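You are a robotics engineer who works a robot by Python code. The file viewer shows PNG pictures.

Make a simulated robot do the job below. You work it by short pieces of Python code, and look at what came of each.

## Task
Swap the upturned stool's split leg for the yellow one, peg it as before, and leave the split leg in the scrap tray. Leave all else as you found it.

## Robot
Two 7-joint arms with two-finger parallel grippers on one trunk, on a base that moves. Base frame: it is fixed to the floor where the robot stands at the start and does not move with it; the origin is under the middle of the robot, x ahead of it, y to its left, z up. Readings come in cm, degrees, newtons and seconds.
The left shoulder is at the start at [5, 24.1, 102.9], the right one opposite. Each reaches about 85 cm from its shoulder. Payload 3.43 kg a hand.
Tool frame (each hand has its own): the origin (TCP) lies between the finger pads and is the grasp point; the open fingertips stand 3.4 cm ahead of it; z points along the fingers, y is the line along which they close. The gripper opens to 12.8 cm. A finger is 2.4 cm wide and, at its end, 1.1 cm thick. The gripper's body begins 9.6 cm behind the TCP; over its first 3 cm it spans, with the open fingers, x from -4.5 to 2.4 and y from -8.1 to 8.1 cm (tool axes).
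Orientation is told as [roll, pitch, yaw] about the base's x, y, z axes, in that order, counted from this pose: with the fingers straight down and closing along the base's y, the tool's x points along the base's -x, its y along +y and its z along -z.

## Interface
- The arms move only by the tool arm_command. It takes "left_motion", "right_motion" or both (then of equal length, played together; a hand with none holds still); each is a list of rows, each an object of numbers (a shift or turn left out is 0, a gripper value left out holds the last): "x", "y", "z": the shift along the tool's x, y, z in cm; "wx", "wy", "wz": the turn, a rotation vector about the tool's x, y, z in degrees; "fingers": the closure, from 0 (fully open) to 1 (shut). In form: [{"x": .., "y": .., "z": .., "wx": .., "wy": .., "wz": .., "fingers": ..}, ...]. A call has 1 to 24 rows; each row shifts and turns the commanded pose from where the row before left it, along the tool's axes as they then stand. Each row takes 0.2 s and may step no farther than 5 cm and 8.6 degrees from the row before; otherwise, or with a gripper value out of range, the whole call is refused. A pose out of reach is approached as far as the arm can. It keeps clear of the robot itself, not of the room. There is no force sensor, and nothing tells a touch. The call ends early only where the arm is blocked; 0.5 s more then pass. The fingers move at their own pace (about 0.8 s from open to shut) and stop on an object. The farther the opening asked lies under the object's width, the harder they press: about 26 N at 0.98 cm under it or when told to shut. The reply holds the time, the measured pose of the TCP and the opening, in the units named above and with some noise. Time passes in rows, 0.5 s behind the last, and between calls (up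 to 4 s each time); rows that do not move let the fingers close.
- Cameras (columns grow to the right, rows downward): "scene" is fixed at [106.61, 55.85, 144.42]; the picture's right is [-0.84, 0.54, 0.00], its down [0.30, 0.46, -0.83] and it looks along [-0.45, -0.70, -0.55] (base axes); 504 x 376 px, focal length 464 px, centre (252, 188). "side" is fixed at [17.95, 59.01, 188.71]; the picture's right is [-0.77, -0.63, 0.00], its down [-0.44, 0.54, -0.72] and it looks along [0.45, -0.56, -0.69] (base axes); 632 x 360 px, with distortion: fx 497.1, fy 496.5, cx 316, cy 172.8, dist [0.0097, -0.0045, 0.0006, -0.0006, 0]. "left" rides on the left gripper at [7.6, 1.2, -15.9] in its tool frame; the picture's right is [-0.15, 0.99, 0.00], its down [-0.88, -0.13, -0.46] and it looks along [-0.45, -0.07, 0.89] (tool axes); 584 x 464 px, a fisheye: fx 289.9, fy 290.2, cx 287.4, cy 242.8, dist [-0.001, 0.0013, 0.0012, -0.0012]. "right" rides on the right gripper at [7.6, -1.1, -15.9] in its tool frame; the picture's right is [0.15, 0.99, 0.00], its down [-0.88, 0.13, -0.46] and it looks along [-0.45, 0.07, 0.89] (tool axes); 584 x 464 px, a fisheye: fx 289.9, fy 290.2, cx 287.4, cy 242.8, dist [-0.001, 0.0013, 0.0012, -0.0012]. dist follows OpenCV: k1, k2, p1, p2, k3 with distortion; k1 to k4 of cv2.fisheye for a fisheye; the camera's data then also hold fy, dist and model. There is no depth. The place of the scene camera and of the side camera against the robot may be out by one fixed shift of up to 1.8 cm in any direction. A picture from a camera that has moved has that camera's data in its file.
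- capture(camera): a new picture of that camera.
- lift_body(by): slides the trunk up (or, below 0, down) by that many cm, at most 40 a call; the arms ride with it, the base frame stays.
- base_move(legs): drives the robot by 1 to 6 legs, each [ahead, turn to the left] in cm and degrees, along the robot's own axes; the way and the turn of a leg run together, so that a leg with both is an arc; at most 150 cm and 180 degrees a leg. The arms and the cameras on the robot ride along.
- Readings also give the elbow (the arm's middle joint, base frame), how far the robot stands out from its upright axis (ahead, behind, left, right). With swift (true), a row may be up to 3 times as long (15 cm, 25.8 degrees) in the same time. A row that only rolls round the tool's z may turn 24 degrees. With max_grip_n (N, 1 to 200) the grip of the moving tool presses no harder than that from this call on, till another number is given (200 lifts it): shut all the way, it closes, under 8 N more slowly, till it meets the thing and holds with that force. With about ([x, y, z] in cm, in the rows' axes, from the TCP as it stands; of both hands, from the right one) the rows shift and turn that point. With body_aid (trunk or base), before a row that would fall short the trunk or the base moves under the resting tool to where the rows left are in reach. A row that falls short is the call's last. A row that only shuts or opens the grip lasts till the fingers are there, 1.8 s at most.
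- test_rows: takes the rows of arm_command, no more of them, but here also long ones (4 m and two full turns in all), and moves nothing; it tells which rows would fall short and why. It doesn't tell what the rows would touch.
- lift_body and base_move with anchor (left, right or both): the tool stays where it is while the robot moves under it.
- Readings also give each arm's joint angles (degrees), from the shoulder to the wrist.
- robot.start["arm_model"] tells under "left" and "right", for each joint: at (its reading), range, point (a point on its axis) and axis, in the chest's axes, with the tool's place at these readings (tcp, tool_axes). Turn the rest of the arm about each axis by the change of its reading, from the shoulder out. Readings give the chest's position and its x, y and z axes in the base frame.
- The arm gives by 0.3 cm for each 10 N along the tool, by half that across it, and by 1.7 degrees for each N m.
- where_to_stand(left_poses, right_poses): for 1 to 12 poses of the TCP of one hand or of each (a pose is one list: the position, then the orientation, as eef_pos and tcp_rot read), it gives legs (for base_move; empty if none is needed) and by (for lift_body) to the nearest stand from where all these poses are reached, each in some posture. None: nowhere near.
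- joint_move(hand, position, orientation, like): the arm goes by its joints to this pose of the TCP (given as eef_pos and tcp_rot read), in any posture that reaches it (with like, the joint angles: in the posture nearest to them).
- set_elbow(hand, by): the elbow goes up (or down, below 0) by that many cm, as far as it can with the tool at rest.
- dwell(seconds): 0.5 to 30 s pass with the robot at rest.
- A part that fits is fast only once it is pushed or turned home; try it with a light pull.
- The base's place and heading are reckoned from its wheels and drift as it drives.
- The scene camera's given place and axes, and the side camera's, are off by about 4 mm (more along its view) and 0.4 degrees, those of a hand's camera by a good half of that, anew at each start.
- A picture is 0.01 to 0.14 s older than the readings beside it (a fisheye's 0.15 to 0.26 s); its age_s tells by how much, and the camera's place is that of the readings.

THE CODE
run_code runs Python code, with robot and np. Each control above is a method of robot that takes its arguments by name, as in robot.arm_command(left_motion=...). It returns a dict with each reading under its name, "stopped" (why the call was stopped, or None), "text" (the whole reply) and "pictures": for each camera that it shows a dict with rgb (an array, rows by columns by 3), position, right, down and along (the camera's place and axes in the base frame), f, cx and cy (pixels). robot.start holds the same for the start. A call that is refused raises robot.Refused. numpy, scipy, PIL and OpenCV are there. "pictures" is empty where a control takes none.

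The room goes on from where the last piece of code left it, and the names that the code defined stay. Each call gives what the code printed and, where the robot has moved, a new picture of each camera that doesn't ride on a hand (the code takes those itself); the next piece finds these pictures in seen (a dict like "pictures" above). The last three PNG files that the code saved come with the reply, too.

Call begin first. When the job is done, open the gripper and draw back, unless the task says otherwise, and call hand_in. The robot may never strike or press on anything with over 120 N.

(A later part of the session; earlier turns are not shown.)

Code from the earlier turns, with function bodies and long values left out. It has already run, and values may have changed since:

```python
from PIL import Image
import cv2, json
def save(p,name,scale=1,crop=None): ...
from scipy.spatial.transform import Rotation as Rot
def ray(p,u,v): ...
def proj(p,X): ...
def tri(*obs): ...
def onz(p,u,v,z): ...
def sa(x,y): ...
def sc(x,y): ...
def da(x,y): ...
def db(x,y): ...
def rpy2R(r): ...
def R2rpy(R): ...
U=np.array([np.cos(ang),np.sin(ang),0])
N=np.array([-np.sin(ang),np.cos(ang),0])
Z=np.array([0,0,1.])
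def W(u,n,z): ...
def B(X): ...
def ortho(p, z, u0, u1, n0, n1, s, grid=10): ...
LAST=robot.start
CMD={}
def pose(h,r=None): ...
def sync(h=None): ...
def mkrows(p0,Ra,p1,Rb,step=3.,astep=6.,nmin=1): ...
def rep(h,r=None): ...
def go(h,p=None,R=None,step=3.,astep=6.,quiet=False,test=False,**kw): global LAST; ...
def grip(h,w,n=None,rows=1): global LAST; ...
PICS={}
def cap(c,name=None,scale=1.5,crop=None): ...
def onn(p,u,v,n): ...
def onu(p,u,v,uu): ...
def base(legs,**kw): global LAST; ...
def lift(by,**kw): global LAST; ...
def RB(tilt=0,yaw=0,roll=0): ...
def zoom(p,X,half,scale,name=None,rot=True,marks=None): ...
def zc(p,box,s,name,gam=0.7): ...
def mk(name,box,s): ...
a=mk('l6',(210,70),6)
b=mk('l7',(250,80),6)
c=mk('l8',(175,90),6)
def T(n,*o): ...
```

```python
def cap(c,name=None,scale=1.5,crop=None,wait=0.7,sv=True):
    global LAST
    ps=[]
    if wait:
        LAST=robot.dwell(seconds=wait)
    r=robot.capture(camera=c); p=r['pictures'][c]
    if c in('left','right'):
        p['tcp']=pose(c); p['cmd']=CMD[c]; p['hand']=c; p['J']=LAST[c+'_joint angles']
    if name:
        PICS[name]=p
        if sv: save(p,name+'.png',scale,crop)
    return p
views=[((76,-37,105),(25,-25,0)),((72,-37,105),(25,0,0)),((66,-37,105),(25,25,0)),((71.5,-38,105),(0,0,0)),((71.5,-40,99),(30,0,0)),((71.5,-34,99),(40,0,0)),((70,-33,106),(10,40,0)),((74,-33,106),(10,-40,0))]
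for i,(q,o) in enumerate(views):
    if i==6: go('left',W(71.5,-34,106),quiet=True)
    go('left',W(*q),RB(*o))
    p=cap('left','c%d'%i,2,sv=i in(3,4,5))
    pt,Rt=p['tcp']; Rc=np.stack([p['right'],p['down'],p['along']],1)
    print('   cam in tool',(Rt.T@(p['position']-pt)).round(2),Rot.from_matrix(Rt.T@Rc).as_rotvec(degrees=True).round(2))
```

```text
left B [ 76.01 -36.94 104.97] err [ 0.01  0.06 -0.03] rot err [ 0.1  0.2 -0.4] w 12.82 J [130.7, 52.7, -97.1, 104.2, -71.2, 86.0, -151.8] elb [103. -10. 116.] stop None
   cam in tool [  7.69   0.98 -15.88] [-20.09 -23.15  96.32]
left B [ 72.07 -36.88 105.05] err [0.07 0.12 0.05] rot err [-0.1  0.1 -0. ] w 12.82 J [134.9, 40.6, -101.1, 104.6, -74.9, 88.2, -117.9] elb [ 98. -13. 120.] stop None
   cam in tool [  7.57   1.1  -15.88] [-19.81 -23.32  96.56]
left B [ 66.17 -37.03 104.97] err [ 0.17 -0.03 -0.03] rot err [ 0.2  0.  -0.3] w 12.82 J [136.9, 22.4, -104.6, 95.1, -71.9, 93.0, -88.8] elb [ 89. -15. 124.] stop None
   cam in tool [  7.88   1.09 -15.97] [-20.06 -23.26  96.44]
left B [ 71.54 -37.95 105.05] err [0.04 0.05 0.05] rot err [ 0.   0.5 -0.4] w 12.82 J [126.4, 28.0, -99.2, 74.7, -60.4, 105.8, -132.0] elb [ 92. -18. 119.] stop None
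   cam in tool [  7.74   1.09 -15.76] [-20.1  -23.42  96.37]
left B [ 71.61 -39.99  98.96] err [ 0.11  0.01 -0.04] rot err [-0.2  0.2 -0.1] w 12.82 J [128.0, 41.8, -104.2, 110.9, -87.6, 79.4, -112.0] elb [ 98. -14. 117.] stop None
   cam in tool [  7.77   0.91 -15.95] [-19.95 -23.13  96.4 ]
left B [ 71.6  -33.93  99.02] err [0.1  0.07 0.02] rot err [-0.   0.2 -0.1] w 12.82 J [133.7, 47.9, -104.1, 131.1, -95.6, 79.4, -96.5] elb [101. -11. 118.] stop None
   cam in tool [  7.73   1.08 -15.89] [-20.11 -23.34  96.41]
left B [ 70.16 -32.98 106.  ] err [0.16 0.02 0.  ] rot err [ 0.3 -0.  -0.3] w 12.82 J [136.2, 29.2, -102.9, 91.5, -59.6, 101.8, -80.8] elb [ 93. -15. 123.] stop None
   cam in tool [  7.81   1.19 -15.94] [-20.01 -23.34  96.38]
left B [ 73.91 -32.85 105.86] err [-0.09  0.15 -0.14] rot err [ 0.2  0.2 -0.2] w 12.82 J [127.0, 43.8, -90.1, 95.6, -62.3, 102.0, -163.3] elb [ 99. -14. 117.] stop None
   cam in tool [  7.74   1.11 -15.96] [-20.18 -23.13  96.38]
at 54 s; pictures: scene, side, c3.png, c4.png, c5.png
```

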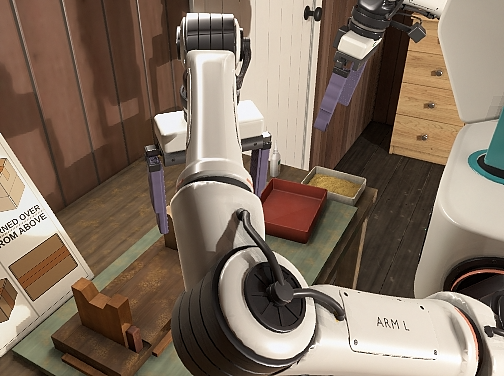

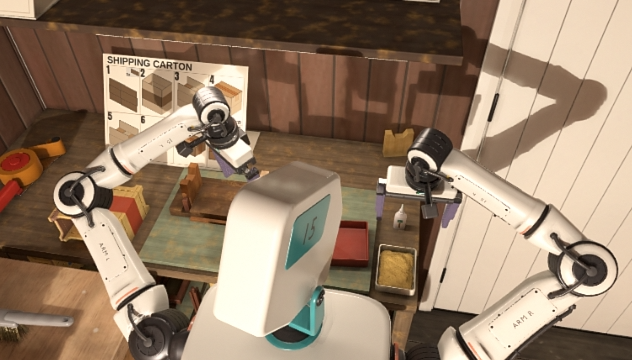

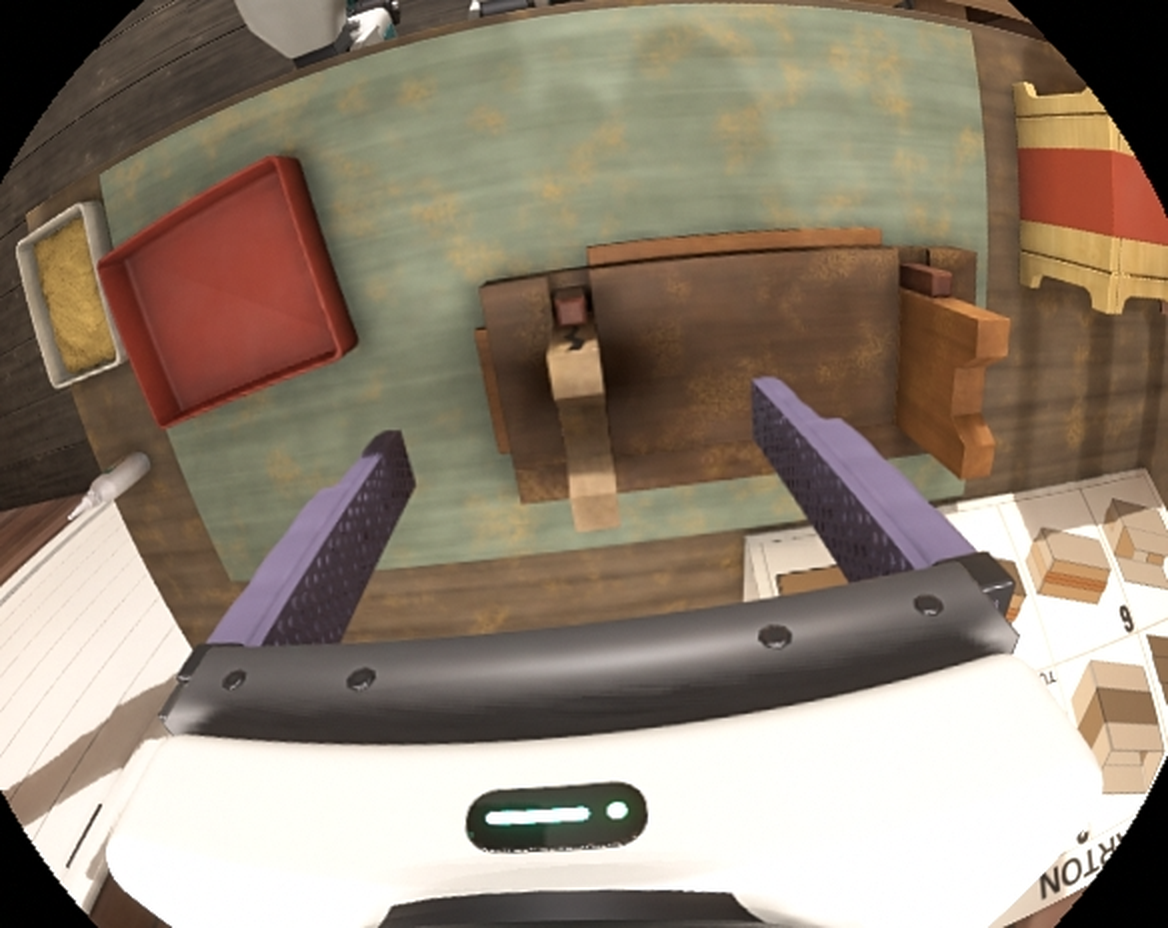

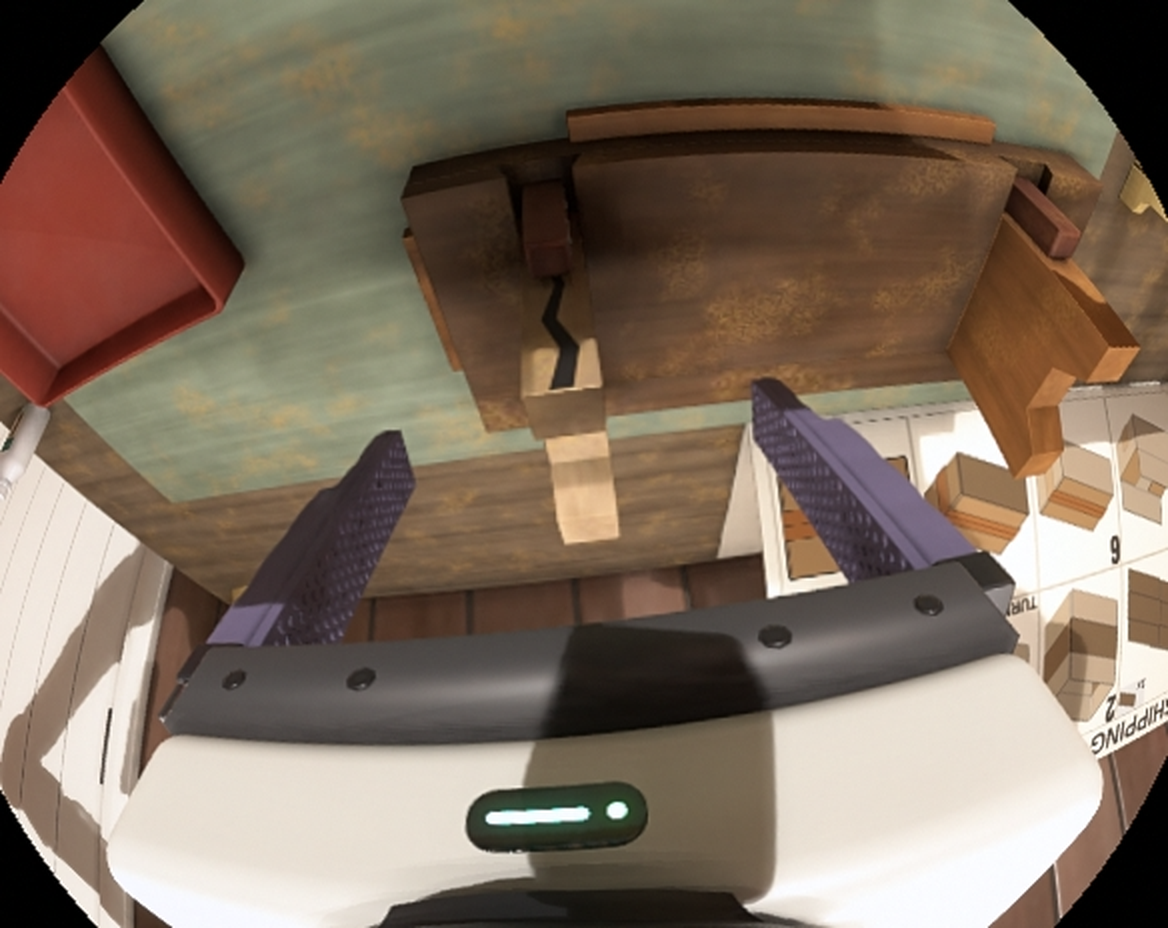

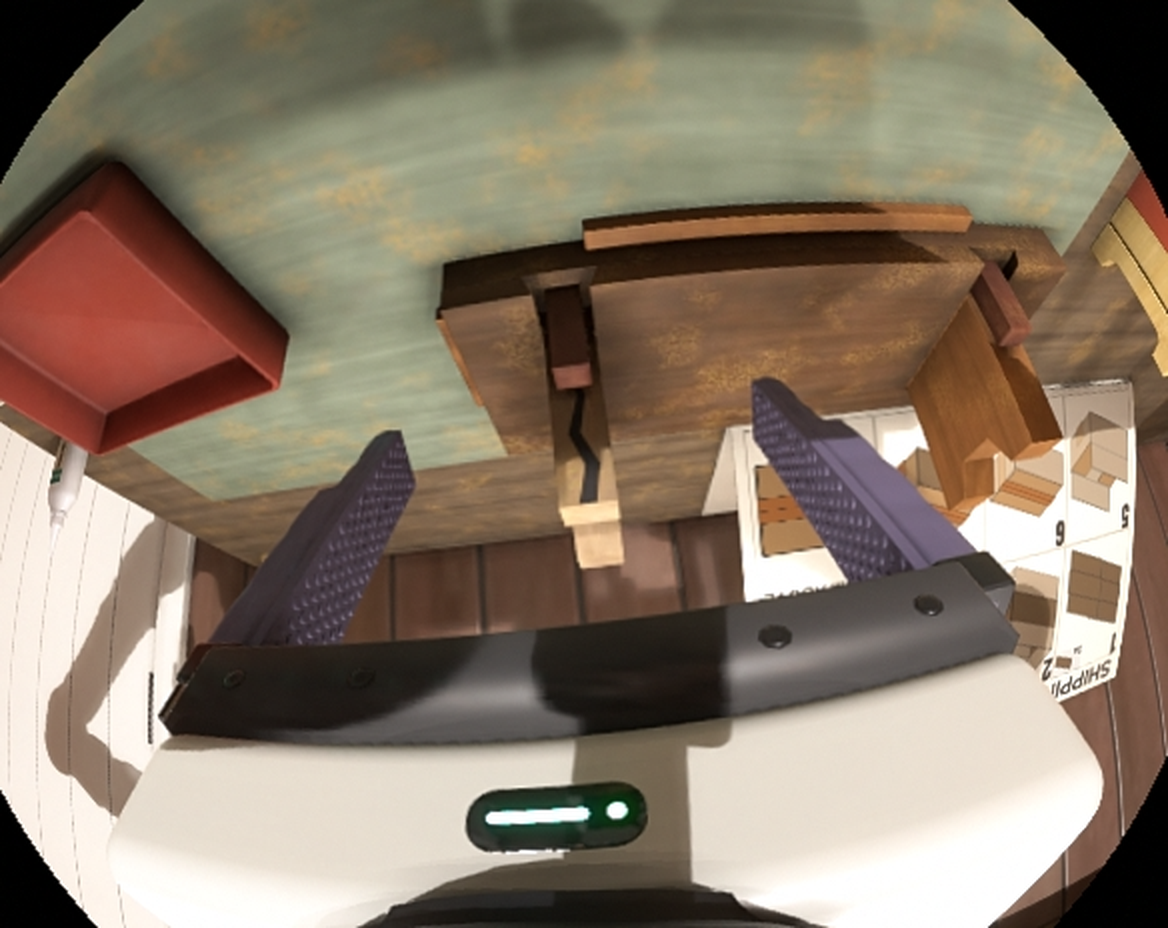

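```python
from scipy.optimize import least_squares
from scipy.sparse import lil_matrix
def gripmask(h):
    m=np.full((464,584),255,np.uint8)
    if h=='left': poly=np.array([(0,740),(150,700),(190,630),(320,475),(385,415),(430,440),(425,500),(355,635),(600,615),(835,570),(740,440),(740,370),(790,365),(860,420),(1030,560),(1168,700),(1168,928),(0,928)])/2
    else: poly=np.array([(0,700),(90,600),(140,535),(290,415),(375,360),(410,375),(405,450),(315,575),(560,610),(800,630),(725,490),(745,415),(790,420),(850,490),(990,640),(1168,760),(1168,928),(0,928)])/2
    cv2.fillPoly(m,[poly.astype(np.int32)],0)
    yy,xx=np.mgrid[:464,:584]; m[np.hypot(xx-287.4,yy-242.8)>305]=0
    return m
def orthog(p,z,box,s):
    u0,u1,n0,n1=box
    us=u1-np.arange(int((u1-u0)*s))/s; ns=n0+np.arange(int((n1-n0)*s))/s
    uu,nn=np.meshgrid(us,ns); X=uu.reshape(-1,1)*U+nn.reshape(-1,1)*N+z*Z
    q=proj(p,X).astype(np.float32).reshape(uu.shape+(2,))
    im=cv2.remap(p['rgb'],q[...,0],q[...,1],cv2.INTER_CUBIC).astype(np.float32)+8
    m=cv2.remap(gripmask(p['hand']),q[...,0],q[...,1],cv2.INTER_NEAREST)
    L=np.log(np.clip(im,1,None)); g=np.dstack([L[...,0]-L[...,2],0.7*L.mean(2)])
    g=cv2.GaussianBlur(g,(0,0),1.0)-cv2.GaussianBlur(g,(0,0),8)
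    return g.astype(np.float32),m
def tracks(names,z,box,pts,s=10,h=15,sr=9,th=0.7):
    O={n:orthog(PICS[n],z,box,s) for n in names}; out=[]
    for (u,n) in pts:
        x=int(round((box[1]-u)*s)); y=int(round((n-box[2])*s))
        if x-h-sr<0 or y-h-sr<0: continue
        vis=[k for k in names if O[k][1][y-h-sr:y+h+sr+1,x-h-sr:x+h+sr+1].shape==(2*(h+sr)+1,)*2 and O[k][1][y-h-3:y+h+4,x-h-3:x+h+4].min()>0]
        if len(vis)<3: continue
        best=[]
        for ref in vis[:3]:
            t=O[ref][0][y-h:y+h+1,x-h:x+h+1]; tr=[]
            for k in vis:
                r=cv2.matchTemplate(O[k][0][y-h-sr:y+h+sr+1,x-h-sr:x+h+sr+1],t,cv2.TM_CCOEFF_NORMED)
                j,i=np.unravel_index(r.argmax(),r.shape)
                if r[j,i]<th or not(0<i<2*sr and 0<j<2*sr): continue
                cx=r[j,i-1]-2*r[j,i]+r[j,i+1]; cy=r[j-1,i]-2*r[j,i]+r[j+1,i]
                if min(-cx,-cy)<0.012: continue
                dx=0.5*(r[j,i-1]-r[j,i+1])/cx; dy=0.5*(r[j-1,i]-r[j+1,i])/cy
                X=W(box[1]-(x+i-sr+dx)/s,box[2]+(y+j-sr+dy)/s,z)
                tr.append((k,proj(PICS[k],X)[0]))
            if len(tr)>len(best): best=tr
        if len(best)>=3: out.append((W(u,n,z),best))
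    return out
def alltracks(names):
    matp=[(u,n) for u in np.arange(45,96,2.) for n in np.arange(-50,-22,2.) if (n>-31 and u>62) or (62<u<65.5) or (u<=62 and n<-43)]
    seatp=[(u,n) for u in np.arange(75,88,1.5) for n in np.arange(-44,-35,1.5)]
    return tracks(names,89.4,(40,100,-55,-15),matp),tracks(names,92,(40,100,-55,-15),seatp,h=12)
namesL=['c3','c1','c0','c2','c4','c5','c6','c7']
tm,ts=alltracks(namesL); print(len(tm),len(ts),{k:sum(k in dict(t[1]) for t in tm+ts) for k in namesL})
def adj(p,he,dv):
    # he: camera-frame shift(cm)+rotation(deg); dv: world shift + rotation about the camera
    Rc=np.stack([p['right'],p['down'],p['along']],1); u_,_,v_=np.linalg.svd(Rc); Rc=u_@v_
    R=Rot.from_rotvec(dv[3:],degrees=True).as_matrix()@Rc@Rot.from_rotvec(he[3:],degrees=True).as_matrix()
    q=dict(p); q['position']=p['position']+Rc@he[:3]+dv[:3]; q['right'],q['down'],q['along']=R.T
    return q
def BA(names,groups,free=[]):
    nv=len(names); pts=[(gi,t) for gi,g in enumerate(groups) for t in g]+[(-1,t) for t in free]
    obs={k:[(i,uv) for i,(gi,t) in enumerate(pts) for kk,uv in t[1] if kk==k] for k in names}
    oi={k:np.array([o[0] for o in obs[k]],int) for k in names}; ouv={k:np.array([o[1] for o in obs[k]]).reshape(-1,2) for k in names}
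    G=np.array([gi for gi,t in pts]); ng=len(groups); o1=12; o2=o1+6*nv; o3=o2+ng
    x0=np.concatenate([np.zeros(o2),[g[0][0][2] for g in groups],np.concatenate([t[0] for gi,t in pts])])
    def cams(x): return {k:adj(PICS[k],x[0:6] if PICS[k]['hand']=='left' else x[6:12],x[o1+6*j:o1+6*j+6]) for j,k in enumerate(names)}
    def f(x):
        P=x[o3:].reshape(-1,3); C=cams(x); r=[]
        for k in names:
            e=((proj(C[k],P[oi[k]])-ouv[k])/0.35).ravel() if len(oi[k]) else np.zeros(0)
            r.append(np.sign(e)*np.sqrt(4*np.log1p(e*e/4)))
        r.append(x[:12]/np.tile([.2,.2,.2,.25,.25,.25],2)); r.append(x[o1:o2]/np.tile([.07,.07,.07,.15,.15,.15],nv))
        r.append((P[G>=0,2]-x[o2:o3][G[G>=0]])/0.02)
        return np.concatenate(r)
    s=least_squares(f,x0,method='trf',max_nfev=25); x=s.x
    C=cams(x); P=x[o3:].reshape(-1,3)
    for j,k in enumerate(names): print(k,len(oi[k]),'med px',np.median(np.linalg.norm(proj(C[k],P[oi[k]])-ouv[k],axis=1)).round(2),x[o1+6*j:o1+6*j+6].round(2))
    cov=np.linalg.inv(s.jac.T@s.jac); sd=np.sqrt(np.diag(cov))
    print('he L',x[:6].round(3),sd[:6].round(2));print('he R',x[6:12].round(3),sd[6:12].round(2));print('z',x[o2:o3].round(2),sd[o2:o3].round(2))
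    return C,{'left':x[:6],'right':x[6:12]},P
import time;t=time.time()
C,HE,P=BA(namesL,[tm,ts]);print(time.time()-t)
```

```text
108 53 {'c3': 103, 'c1': 113, 'c0': 90, 'c2': 112, 'c4': 79, 'c5': 93, 'c6': 125, 'c7': 109}
c3 103 med px 0.12 [-0.03 -0.02  0.06 -0.03 -0.04  0.  ]
c1 113 med px 0.09 [-0.03  0.05 -0.03  0.04 -0.    0.15]
c0 90 med px 0.12 [ 0.04  0.03  0.03  0.06 -0.05  0.08]
c2 112 med px 0.14 [ 0.04  0.07 -0.01  0.05 -0.08 -0.39]
c4 79 med px 0.13 [ 0.08  0.05  0.01 -0.04  0.05  0.05]
c5 93 med px 0.16 [-0.06 -0.06 -0.01 -0.01  0.13  0.04]
c6 125 med px 0.12 [-0.01 -0.08 -0.05  0.   -0.01  0.01]
c7 109 med px 0.14 [-0.03 -0.03 -0.   -0.11 -0.    0.02]
he L [-0.103 -0.093 -0.259 -0.18   0.152  0.083] [0.08 0.1  0.14 0.08 0.13 0.12]
he R [ 0. -0. -0. -0. -0. -0.] [0.2  0.2  0.2  0.25 0.25 0.25]
z [89.36 91.92] [0.16 0.15]
29.152571439743042
at 54 s; pictures: none, as the robot has not moved
```

```python
for k in C: PICS[k+'raw']=PICS[k]; 
CC=dict(C)
go('left',W(86,-22,108),RB(15))
for i,(q,o) in enumerate([((40,-46,108),(35,0,0)),((40,-57,103),(45,0,0)),((47,-58,103),(45,-25,0))]):
    go('right',W(*q),RB(*o)); cap('right','y%d'%i,2)
```

```text
left B [ 86.07 -22.01 108.02] err [ 0.07 -0.01  0.02] rot err [ 0.1  0.2 -0.2] w 12.82 J [141.7, 68.1, -88.8, 116.0, -60.0, 114.5, -125.4] elb [107.  -3. 114.] stop None
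right B [ 40.01 -45.94 107.95] err [ 0.01  0.06 -0.05] rot err [-0.1  0.1 -0.1] w 12.79 J [132.1, 31.9, -103.1, 90.6, -84.2, 80.7, -122.4] elb [ 16. -15. 121.] stop None
right B [ 39.99 -56.97 103.  ] err [-0.01  0.03  0.  ] rot err [ 0.   0.1 -0.2] w 12.79 J [121.8, 26.8, -108.3, 80.1, -98.5, 64.5, -122.7] elb [ 19. -20. 117.] stop None
right B [ 47.13 -57.9  102.92] err [ 0.13  0.1  -0.08] rot err [ 0.2  0.2 -0.4] w 12.79 J [119.3, 0.2, -110.8, 54.3, -98.4, 81.0, -102.5] elb [ 33. -22. 118.] stop None
at 63 s; pictures: scene, side, y0.png, y1.png, y2.png
```

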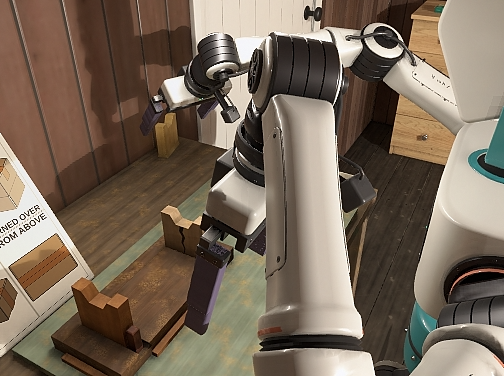

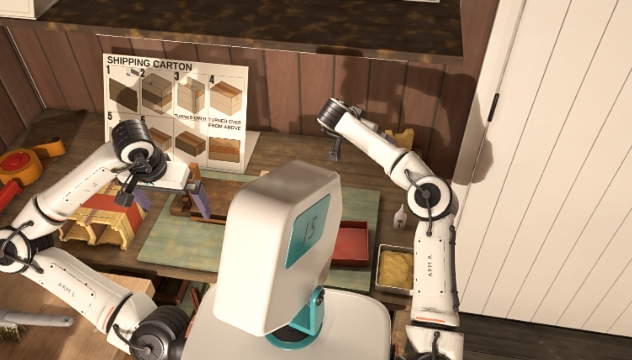

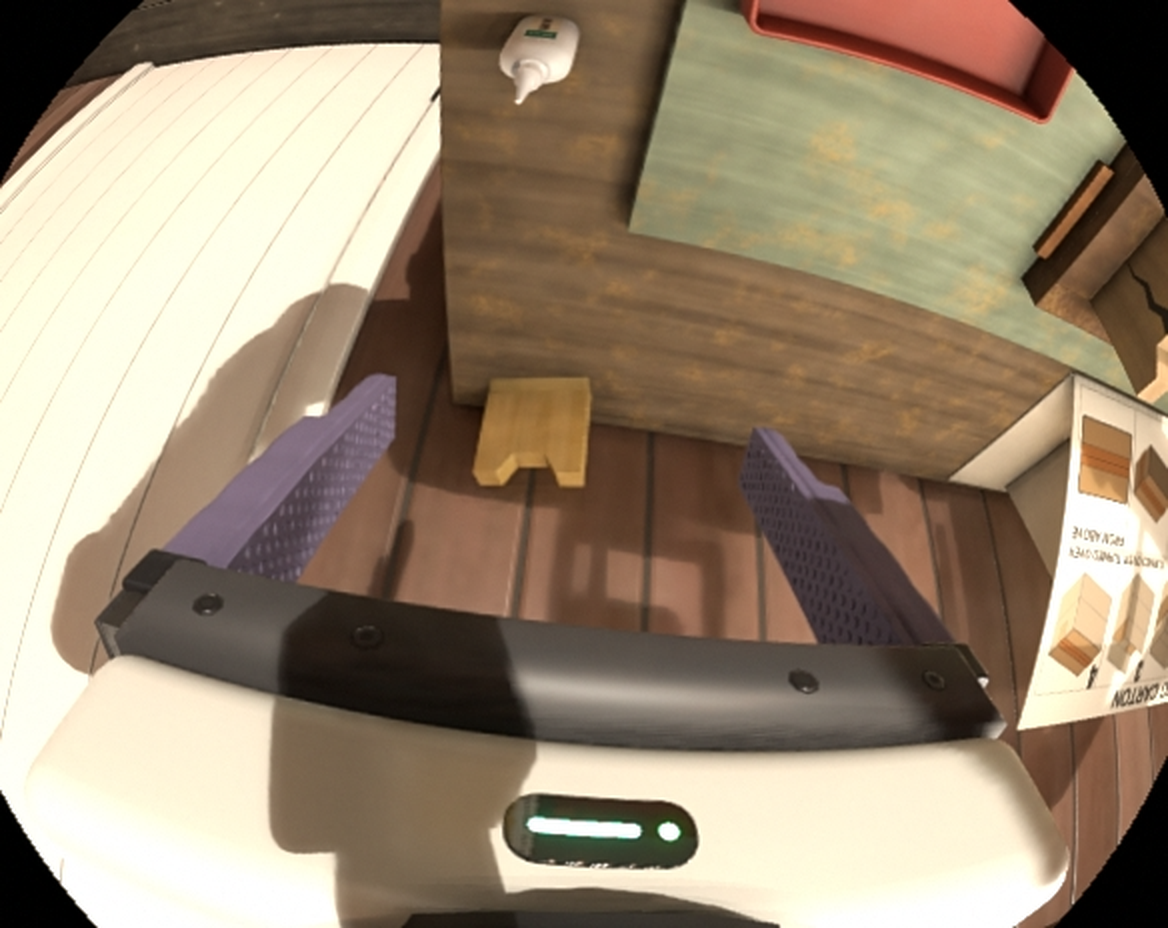

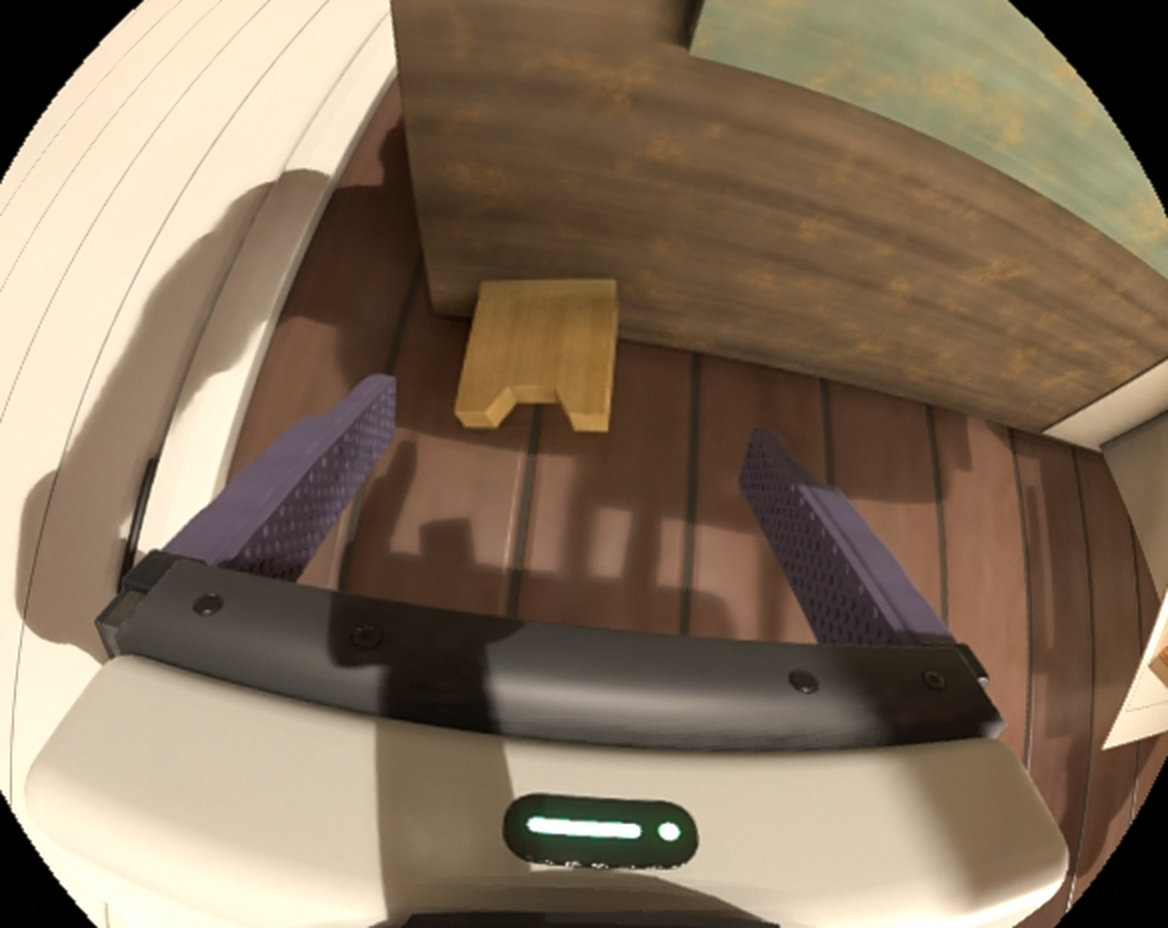

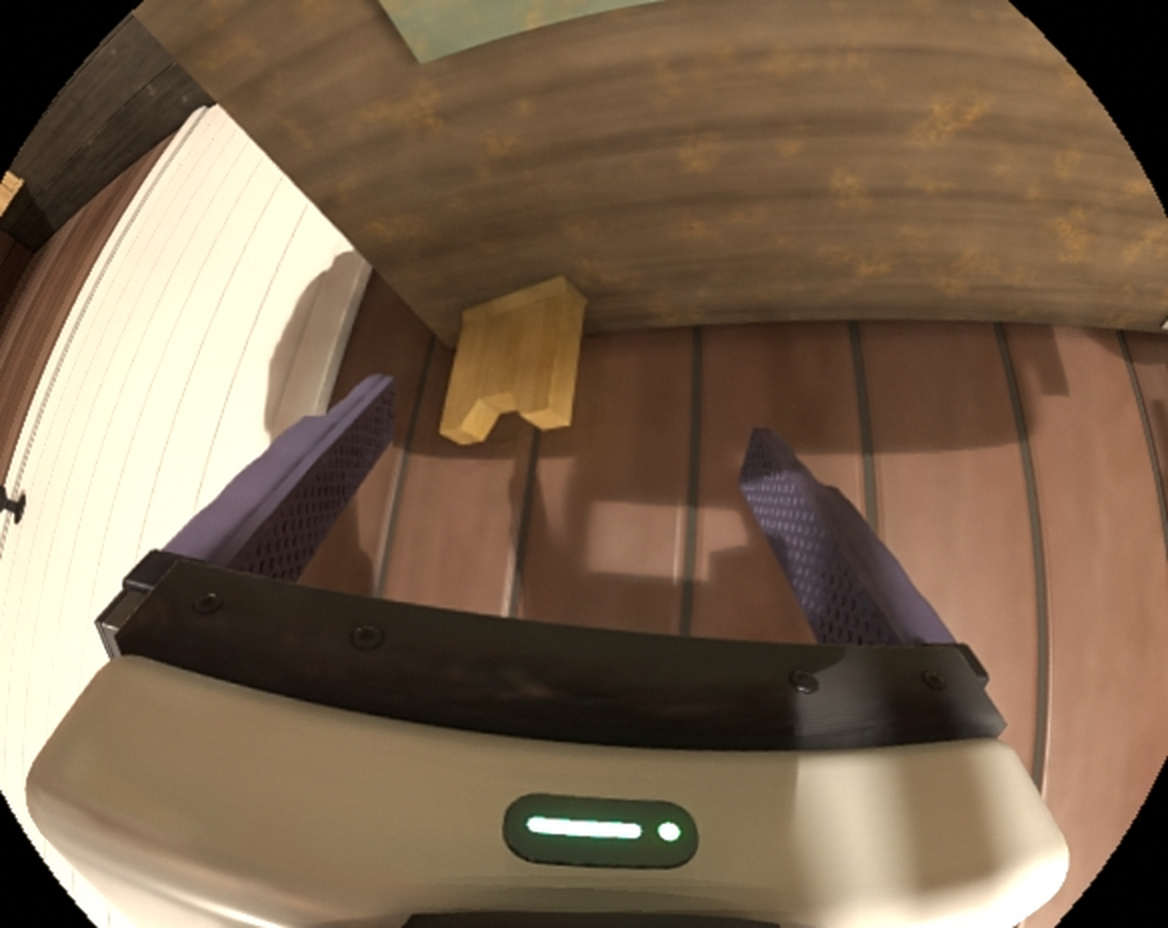

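```python
zc(PICS['y0'],(215,170,315,260),8,'a.png',1)
zc(PICS['y1'],(205,125,325,230),8,'b.png',1)
zc(PICS['y2'],(200,125,310,235),8,'c.png',1)
```

```text
at 63 s; pictures: a.png, b.png, c.png
```

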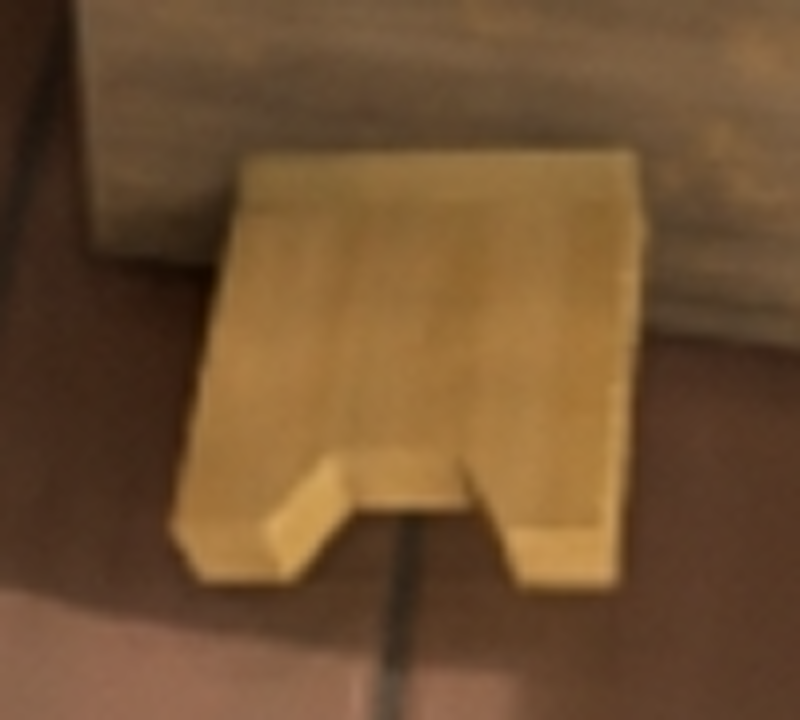

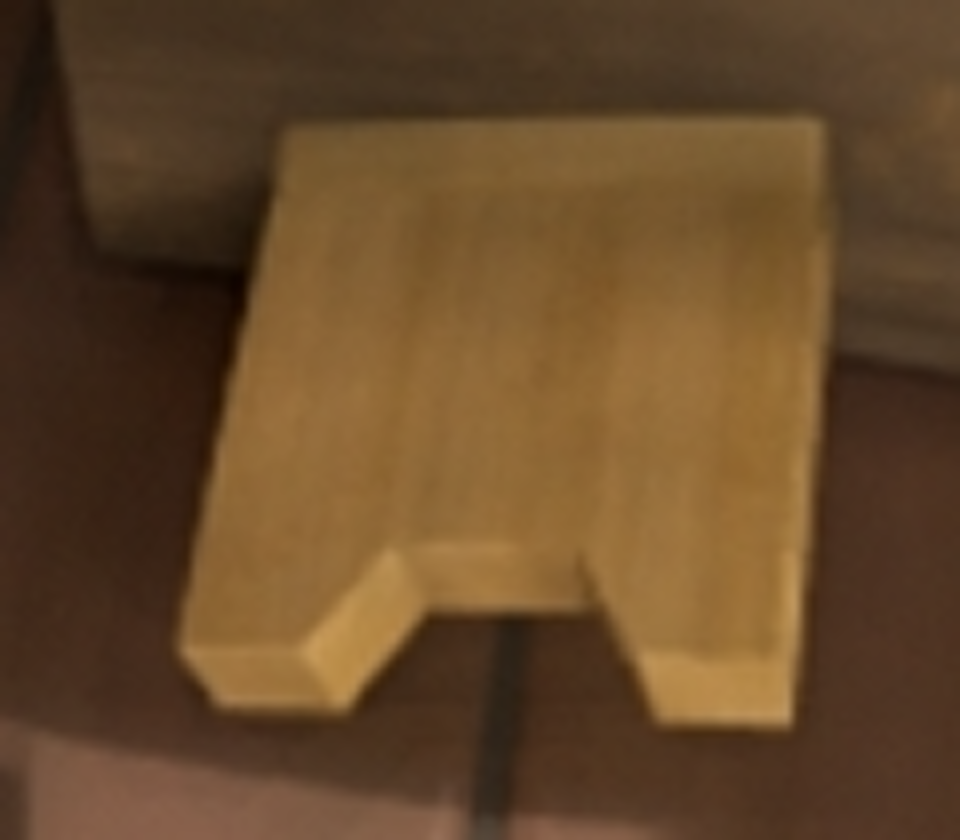

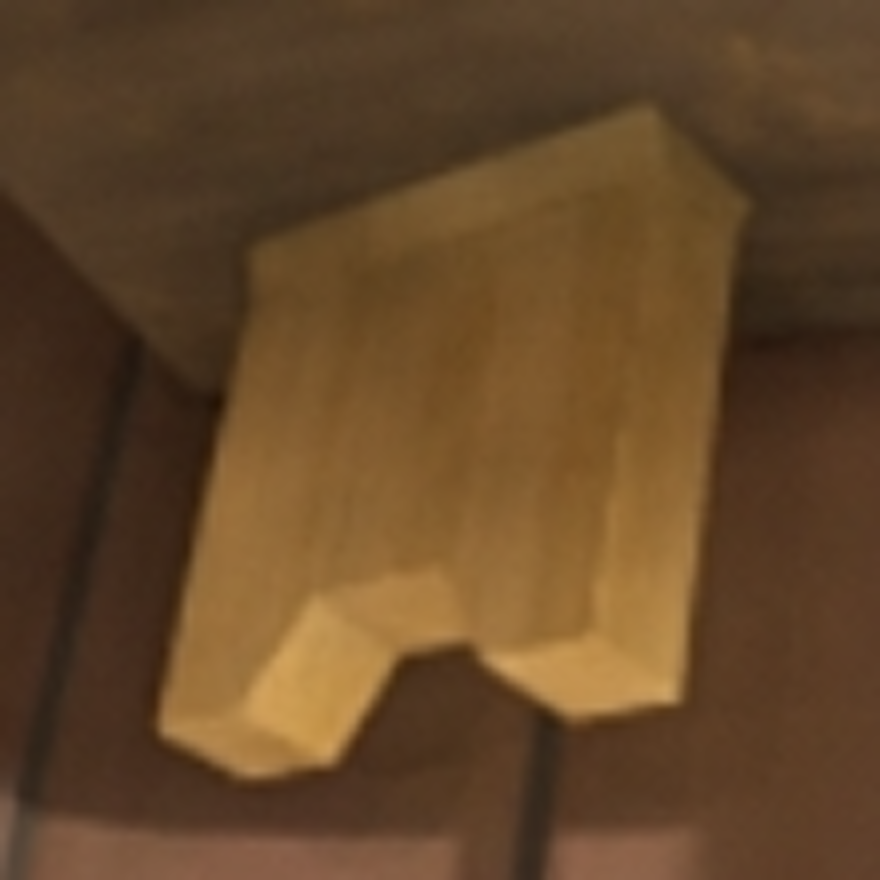

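```python
a=mk('y0',(215,170),8);b=mk('y1',(205,125),8);c=mk('y2',(200,125),8)
y1=T('top front -u',a(170,525),b(179,648),c(158,730))
y2=T('top front +u',a(602,526),b(774,657),c(596,634))
y3=T('top back -u',a(199,583),b(217,711),c(246,778))
y4=T('top back +u',a(619,588),b(794,726),c(682,703))
y5=T('bot front -u',a(243,155),b(283,127),c(247,249))
y6=T('bot front +u',a(636,151),b(824,119),c(653,102))
y7=T('bot back +u',a(647,228),c(752,205))
T('notch',a(333,455),b(392,548),c(318,595))
T('bench corner',a(92,250),b(100,250),c(205,395))
print('centre',(y1+y2+y3+y4)/4,'angle',[np.degrees(np.arctan2(*(q-r)[1::-1])) for q,r in((y2,y1),(y4,y3),(y6,y5))],np.linalg.norm(y2-y1),np.linalg.norm(y6-y5))
T('glue tip',(PICS['y0'],518/2,103/2),(PICS['r5'],431/1.5,383/1.5))
T('mat corner',(PICS['y0'],629/2,232/2),(PICS['y1'],691/2,54/2),(PICS['y2'],421/2,63/2))
# wall: a plank joint seen in y1 and y2
for nn in (-72,-73,-74,-75): print(nn,B(onn(PICS['y1'],692/2,500/2,nn)),B(onn(PICS['y0'],649/2,500/2,nn)),B(onn(PICS['y2'],694/2,500/2,nn)),B(onn(PICS['y2'],527/2,500/2,nn)))
```

```text
top front -u [ 33.91 -68.57  96.08] [0.04, 0.18, 0.14]
top front +u [ 41.7  -66.72  95.96] [0.08, 0.19, 0.13]
top back -u [ 34.36 -70.5   96.13] [0.1, 0.19, 0.21]
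top back +u [ 42.24 -68.52  96.12] [0.1, 0.14, 0.13]
bot front -u [ 33.87 -68.12  87.69] [0.07, 0.17, 0.12]
bot front +u [ 41.64 -66.21  87.71] [0.08, 0.17, 0.17]
bot back +u [ 42.3  -68.7   87.66] [0.03, 0.03]
notch [ 36.65 -67.99  94.45] [0.1, 0.26, 0.22]
bench corner [ 30.49 -72.45  87.42] [0.03, 0.12, 0.13]
centre [ 38.0525 -68.5775  96.0725] angle [np.float64(13.359348151159077), np.float64(14.104656306474684), np.float64(13.810465572100716)] 8.007558928912111 8.001337388212054
glue tip [ 36.33 -39.84  96.83] [0.07, 0.07]
mat corner [ 41.95 -50.6   89.2 ] [0.07, 0.11, 0.14]
-72 [ 47.95 -72.    98.33] [ 48.09 -72.    94.79] [ 48.47 -72.    99.06] [ 38.65 -72.    99.05]
-73 [ 48.23 -73.    98.  ] [ 48.31 -73.    94.27] [ 48.32 -73.    98.73] [ 38.16 -73.    98.73]
-74 [ 48.52 -74.    97.67] [ 48.54 -74.    93.75] [ 48.16 -74.    98.41] [ 37.67 -74.    98.41]
-75 [ 48.81 -75.    97.34] [ 48.76 -75.    93.23] [ 48.01 -75.    98.09] [ 37.18 -75.    98.09]
at 63 s; pictures: none, as the robot has not moved
```

```python
Ry=RB(45,13.7); hy=Ry[:,2]*[1,1,0]; hy/=np.linalg.norm(hy)
Yc=W(38.05,-68.58,0)
G=Yc-1.4*hy+94.7*Z
print(B(G),B(hy))
go('right',G-7*Ry[:,2],Ry)
grip('right',10.4,rows=2)
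p=cap('right','y3',2)
go('right',G,Ry,test=True)
def drawpts(p,pts,name,box,s,gam=1,lines=[]):
    im=zc(p,box,s,None,gam).copy()
    def px(X): return (proj(p,X)-np.array(box[:2])+.5)*s-.5
    for X in pts:
        q=px(X)[0]; cv2.drawMarker(im,(int(round(q[0])),int(round(q[1]))),(0,255,255),cv2.MARKER_CROSS,9,1)
    for A,Bq in lines:
        q=px(np.linspace(A,Bq,12)); cv2.polylines(im,[np.round(q*16).astype(np.int32)],False,(0,255,255),1,cv2.LINE_AA,4)
    if name: Image.fromarray(im).save(name)
    return im
pt,Rt=CMD['right']
_=drawpts(p,[W(*y) for y in(y1,y2,y3,y4,y5,y6)]+[pt+Rt@[x,y,3.4] for x in(-1.2,1.2) for y in(-5.2,5.2)],'a.png',(170,120,410,300),4)
```

```text
[ 37.72 -67.22  94.7 ] [ 0.24 -0.97 -0.  ]
right B [ 36.51 -62.49  99.5 ] err [-0.03 -0.08 -0.15] rot err [-0.1  0.1 -0. ] w 12.79 J [111.8, 30.3, -103.4, 66.9, -90.9, 54.0, -153.1] elb [ 17. -21. 113.] stop None
right B [ 36.57 -62.46  99.53] err [ 0.02 -0.05 -0.12] rot err [-0.1  0.1 -0. ] w 10.41 J [111.8, 30.3, -103.4, 66.9, -90.9, 54.1, -153.0] elb [ 17. -21. 113.] stop None
every row is in reach
at 66 s; pictures: scene, side, y3.png, a.png
```

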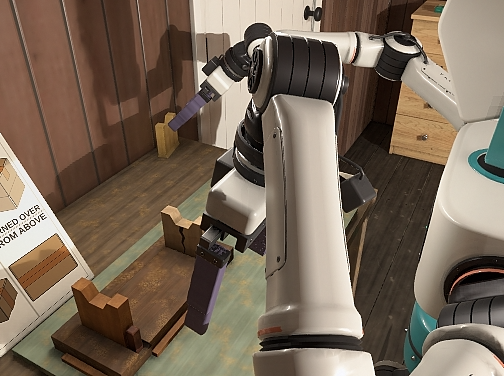

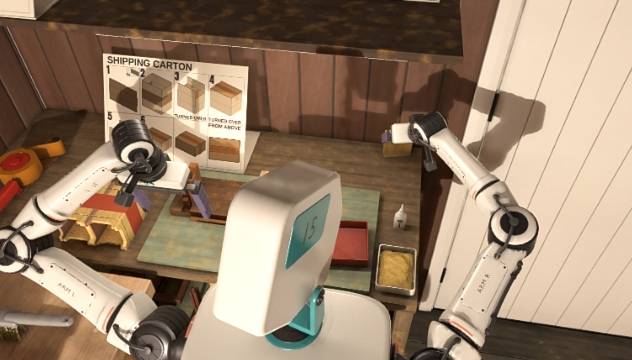

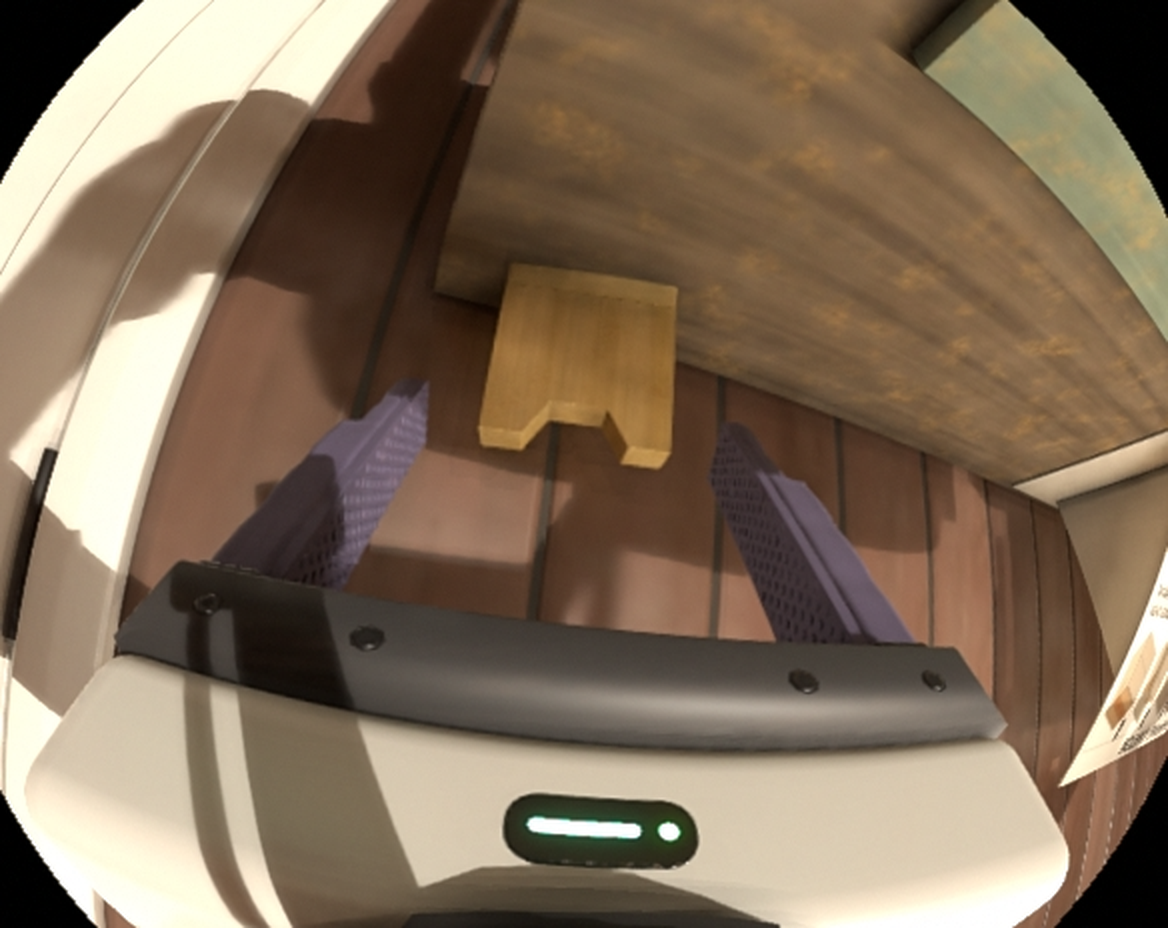

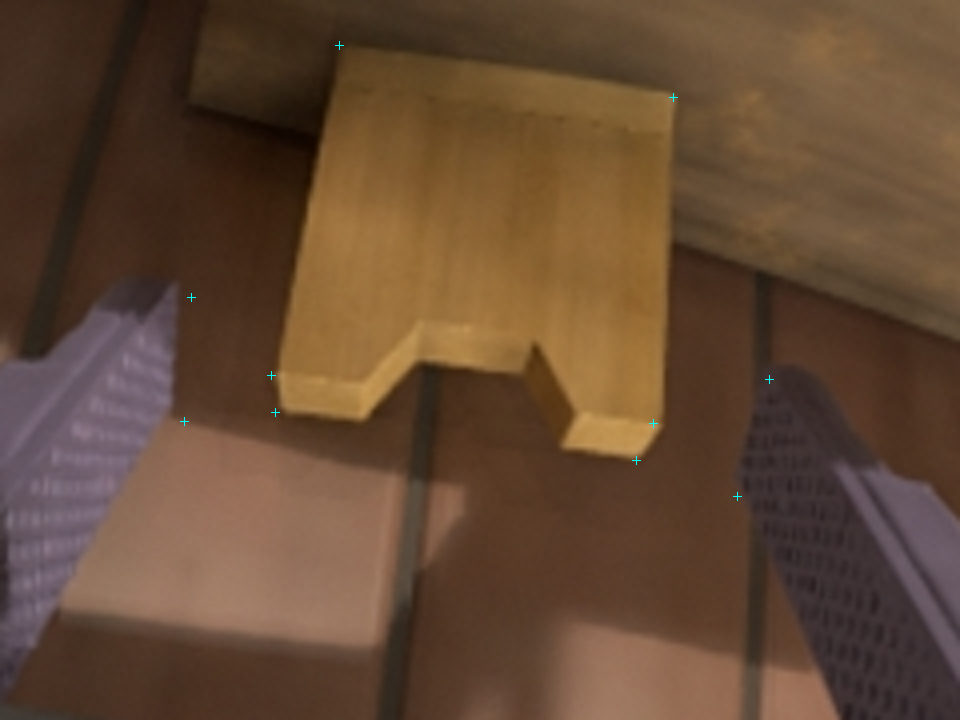

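```python
go('right',G+0.15*Ry[:,1],Ry,step=1.2)
cap('right','y4',1.5)
grip('right',0,n=20)
robot.dwell(seconds=0.5)
p=cap('right','y5',1.5); rep('right')
```

```text
right B [ 37.94 -67.15  94.7 ] err [0.08 0.03 0.  ] rot err [-0.   0.1  0. ] w 10.41 J [103.7, 21.2, -102.3, 50.6, -89.5, 49.4, -160.4] elb [ 21. -24. 109.] stop None
right B [ 37.89 -67.14  94.67] err [ 0.03  0.05 -0.03] rot err [-0.2  0.2 -0.1] w 8.0 J [103.7, 21.4, -102.3, 50.9, -89.6, 49.3, -160.2] elb [ 21. -24. 109.] stop None
right B [ 37.89 -67.14  94.67] err [ 0.03  0.05 -0.03] rot err [-0.2  0.2 -0.1] w 8.0 J [103.7, 21.3, -102.3, 50.9, -89.6, 49.3, -160.2] elb [ 21. -24. 109.] stop None
at 72 s; pictures: scene, side, y4.png, y5.png
```

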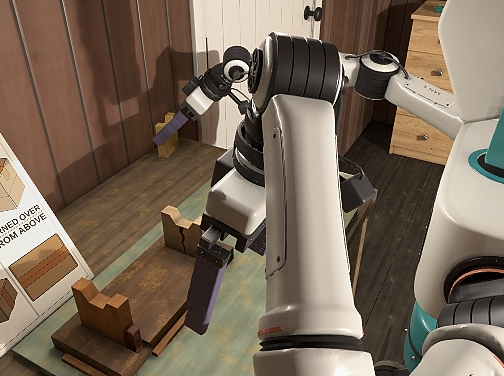

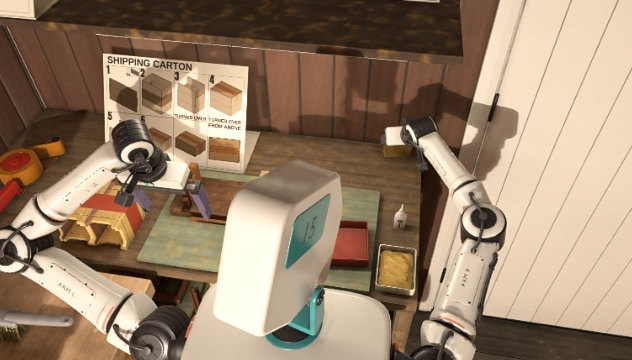

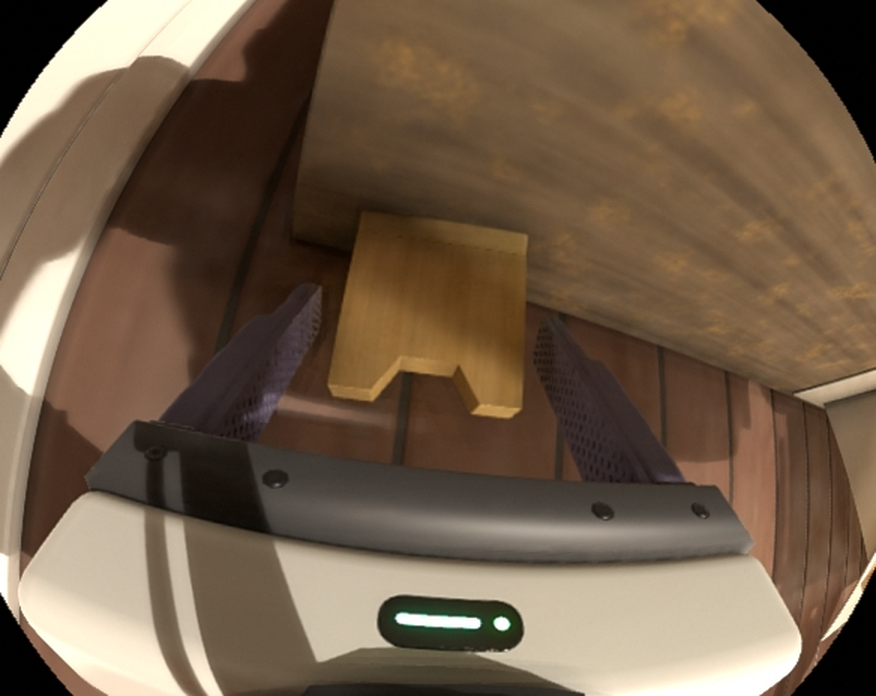

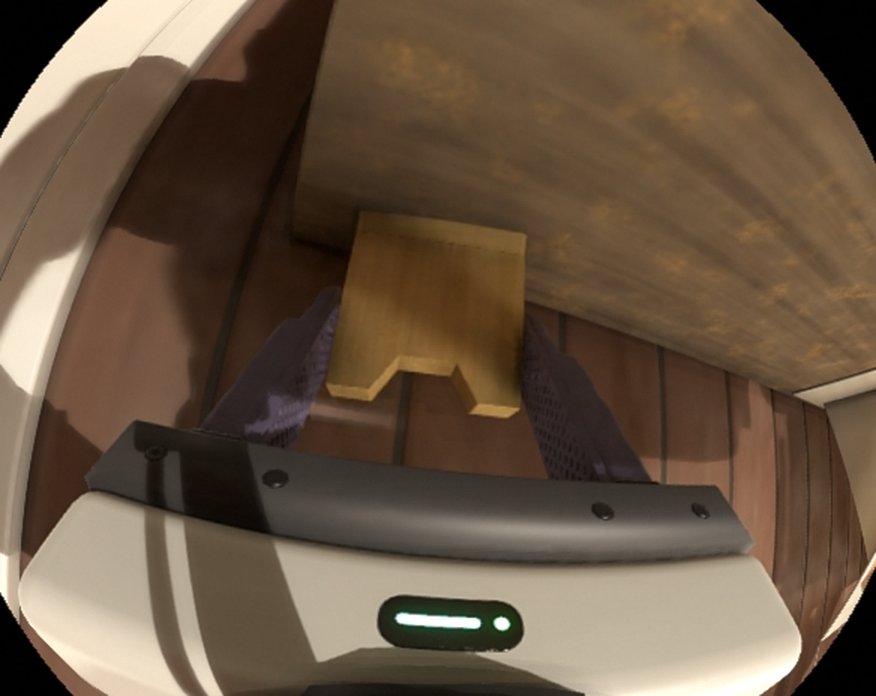

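```python
Gy=CMD['right'][0].copy()
go('right',Gy+2*Z+1*N,step=0.7)
go('right',W(46,-56,102),step=1.5)
p=cap('right','y6',1.5)
for q,o in [((79,-26,100),(45,90)),((62,-26,100),(45,90)),((62,-26,100),(45,70)),((70,-26,100),(45,60))]:
    print(q,o); go('right',W(*q),RB(*o),test=True)
print('peg'); go('right',W(71.5,-33.7,95.8),RB(12,0),test=True)
save(ortho(CC['c3'],89.36,40,100,-55,-15,16,5),'a.png')
```

```text
right B [ 37.96 -66.05  96.75] err [0.1  0.13 0.05] rot err [-0.2  0.2 -0.1] w 8.0 J [106.2, 22.9, -102.1, 54.1, -89.8, 51.4, -158.6] elb [ 21. -23. 111.] stop None
right B [ 46.04 -55.96 102.07] err [0.04 0.04 0.07] rot err [-0.3  0.2 -0.2] w 8.0 J [119.3, 25.3, -105.1, 81.1, -95.5, 59.0, -132.5] elb [ 19. -20. 116.] stop None
(79, -26, 100) (45, 90)
right hand would fall short: row 12 (row 12: joint 7 at its end (1 is at the shoulder); short by 2.8 cm and 5.0 degrees; another posture of the arm reaches the last pose; with body_aid the robot looks for a place from which the rows are in reach)
(62, -26, 100) (45, 90)
right hand would fall short: row 10, 11, 12 (row 10: joint 7 at its end (1 is at the shoulder); short by 0.6 cm and 2.0 degrees; another posture of the arm reaches the last pose; with body_aid the robot looks for a place from which the rows are in reach)
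(62, -26, 100) (45, 70)
every row is in reach
(70, -26, 100) (45, 60)
every row is in reach
peg
right hand would fall short: row 12 (row 12: the arm would meet the robot's body; short by 2.8 cm and 3.0 degrees; the last pose is in reach with the trunk moved by 15.0 cm; with body_aid the robot looks for a place from which the rows are in reach)
at 76 s; pictures: scene, side, y6.png, a.png
```

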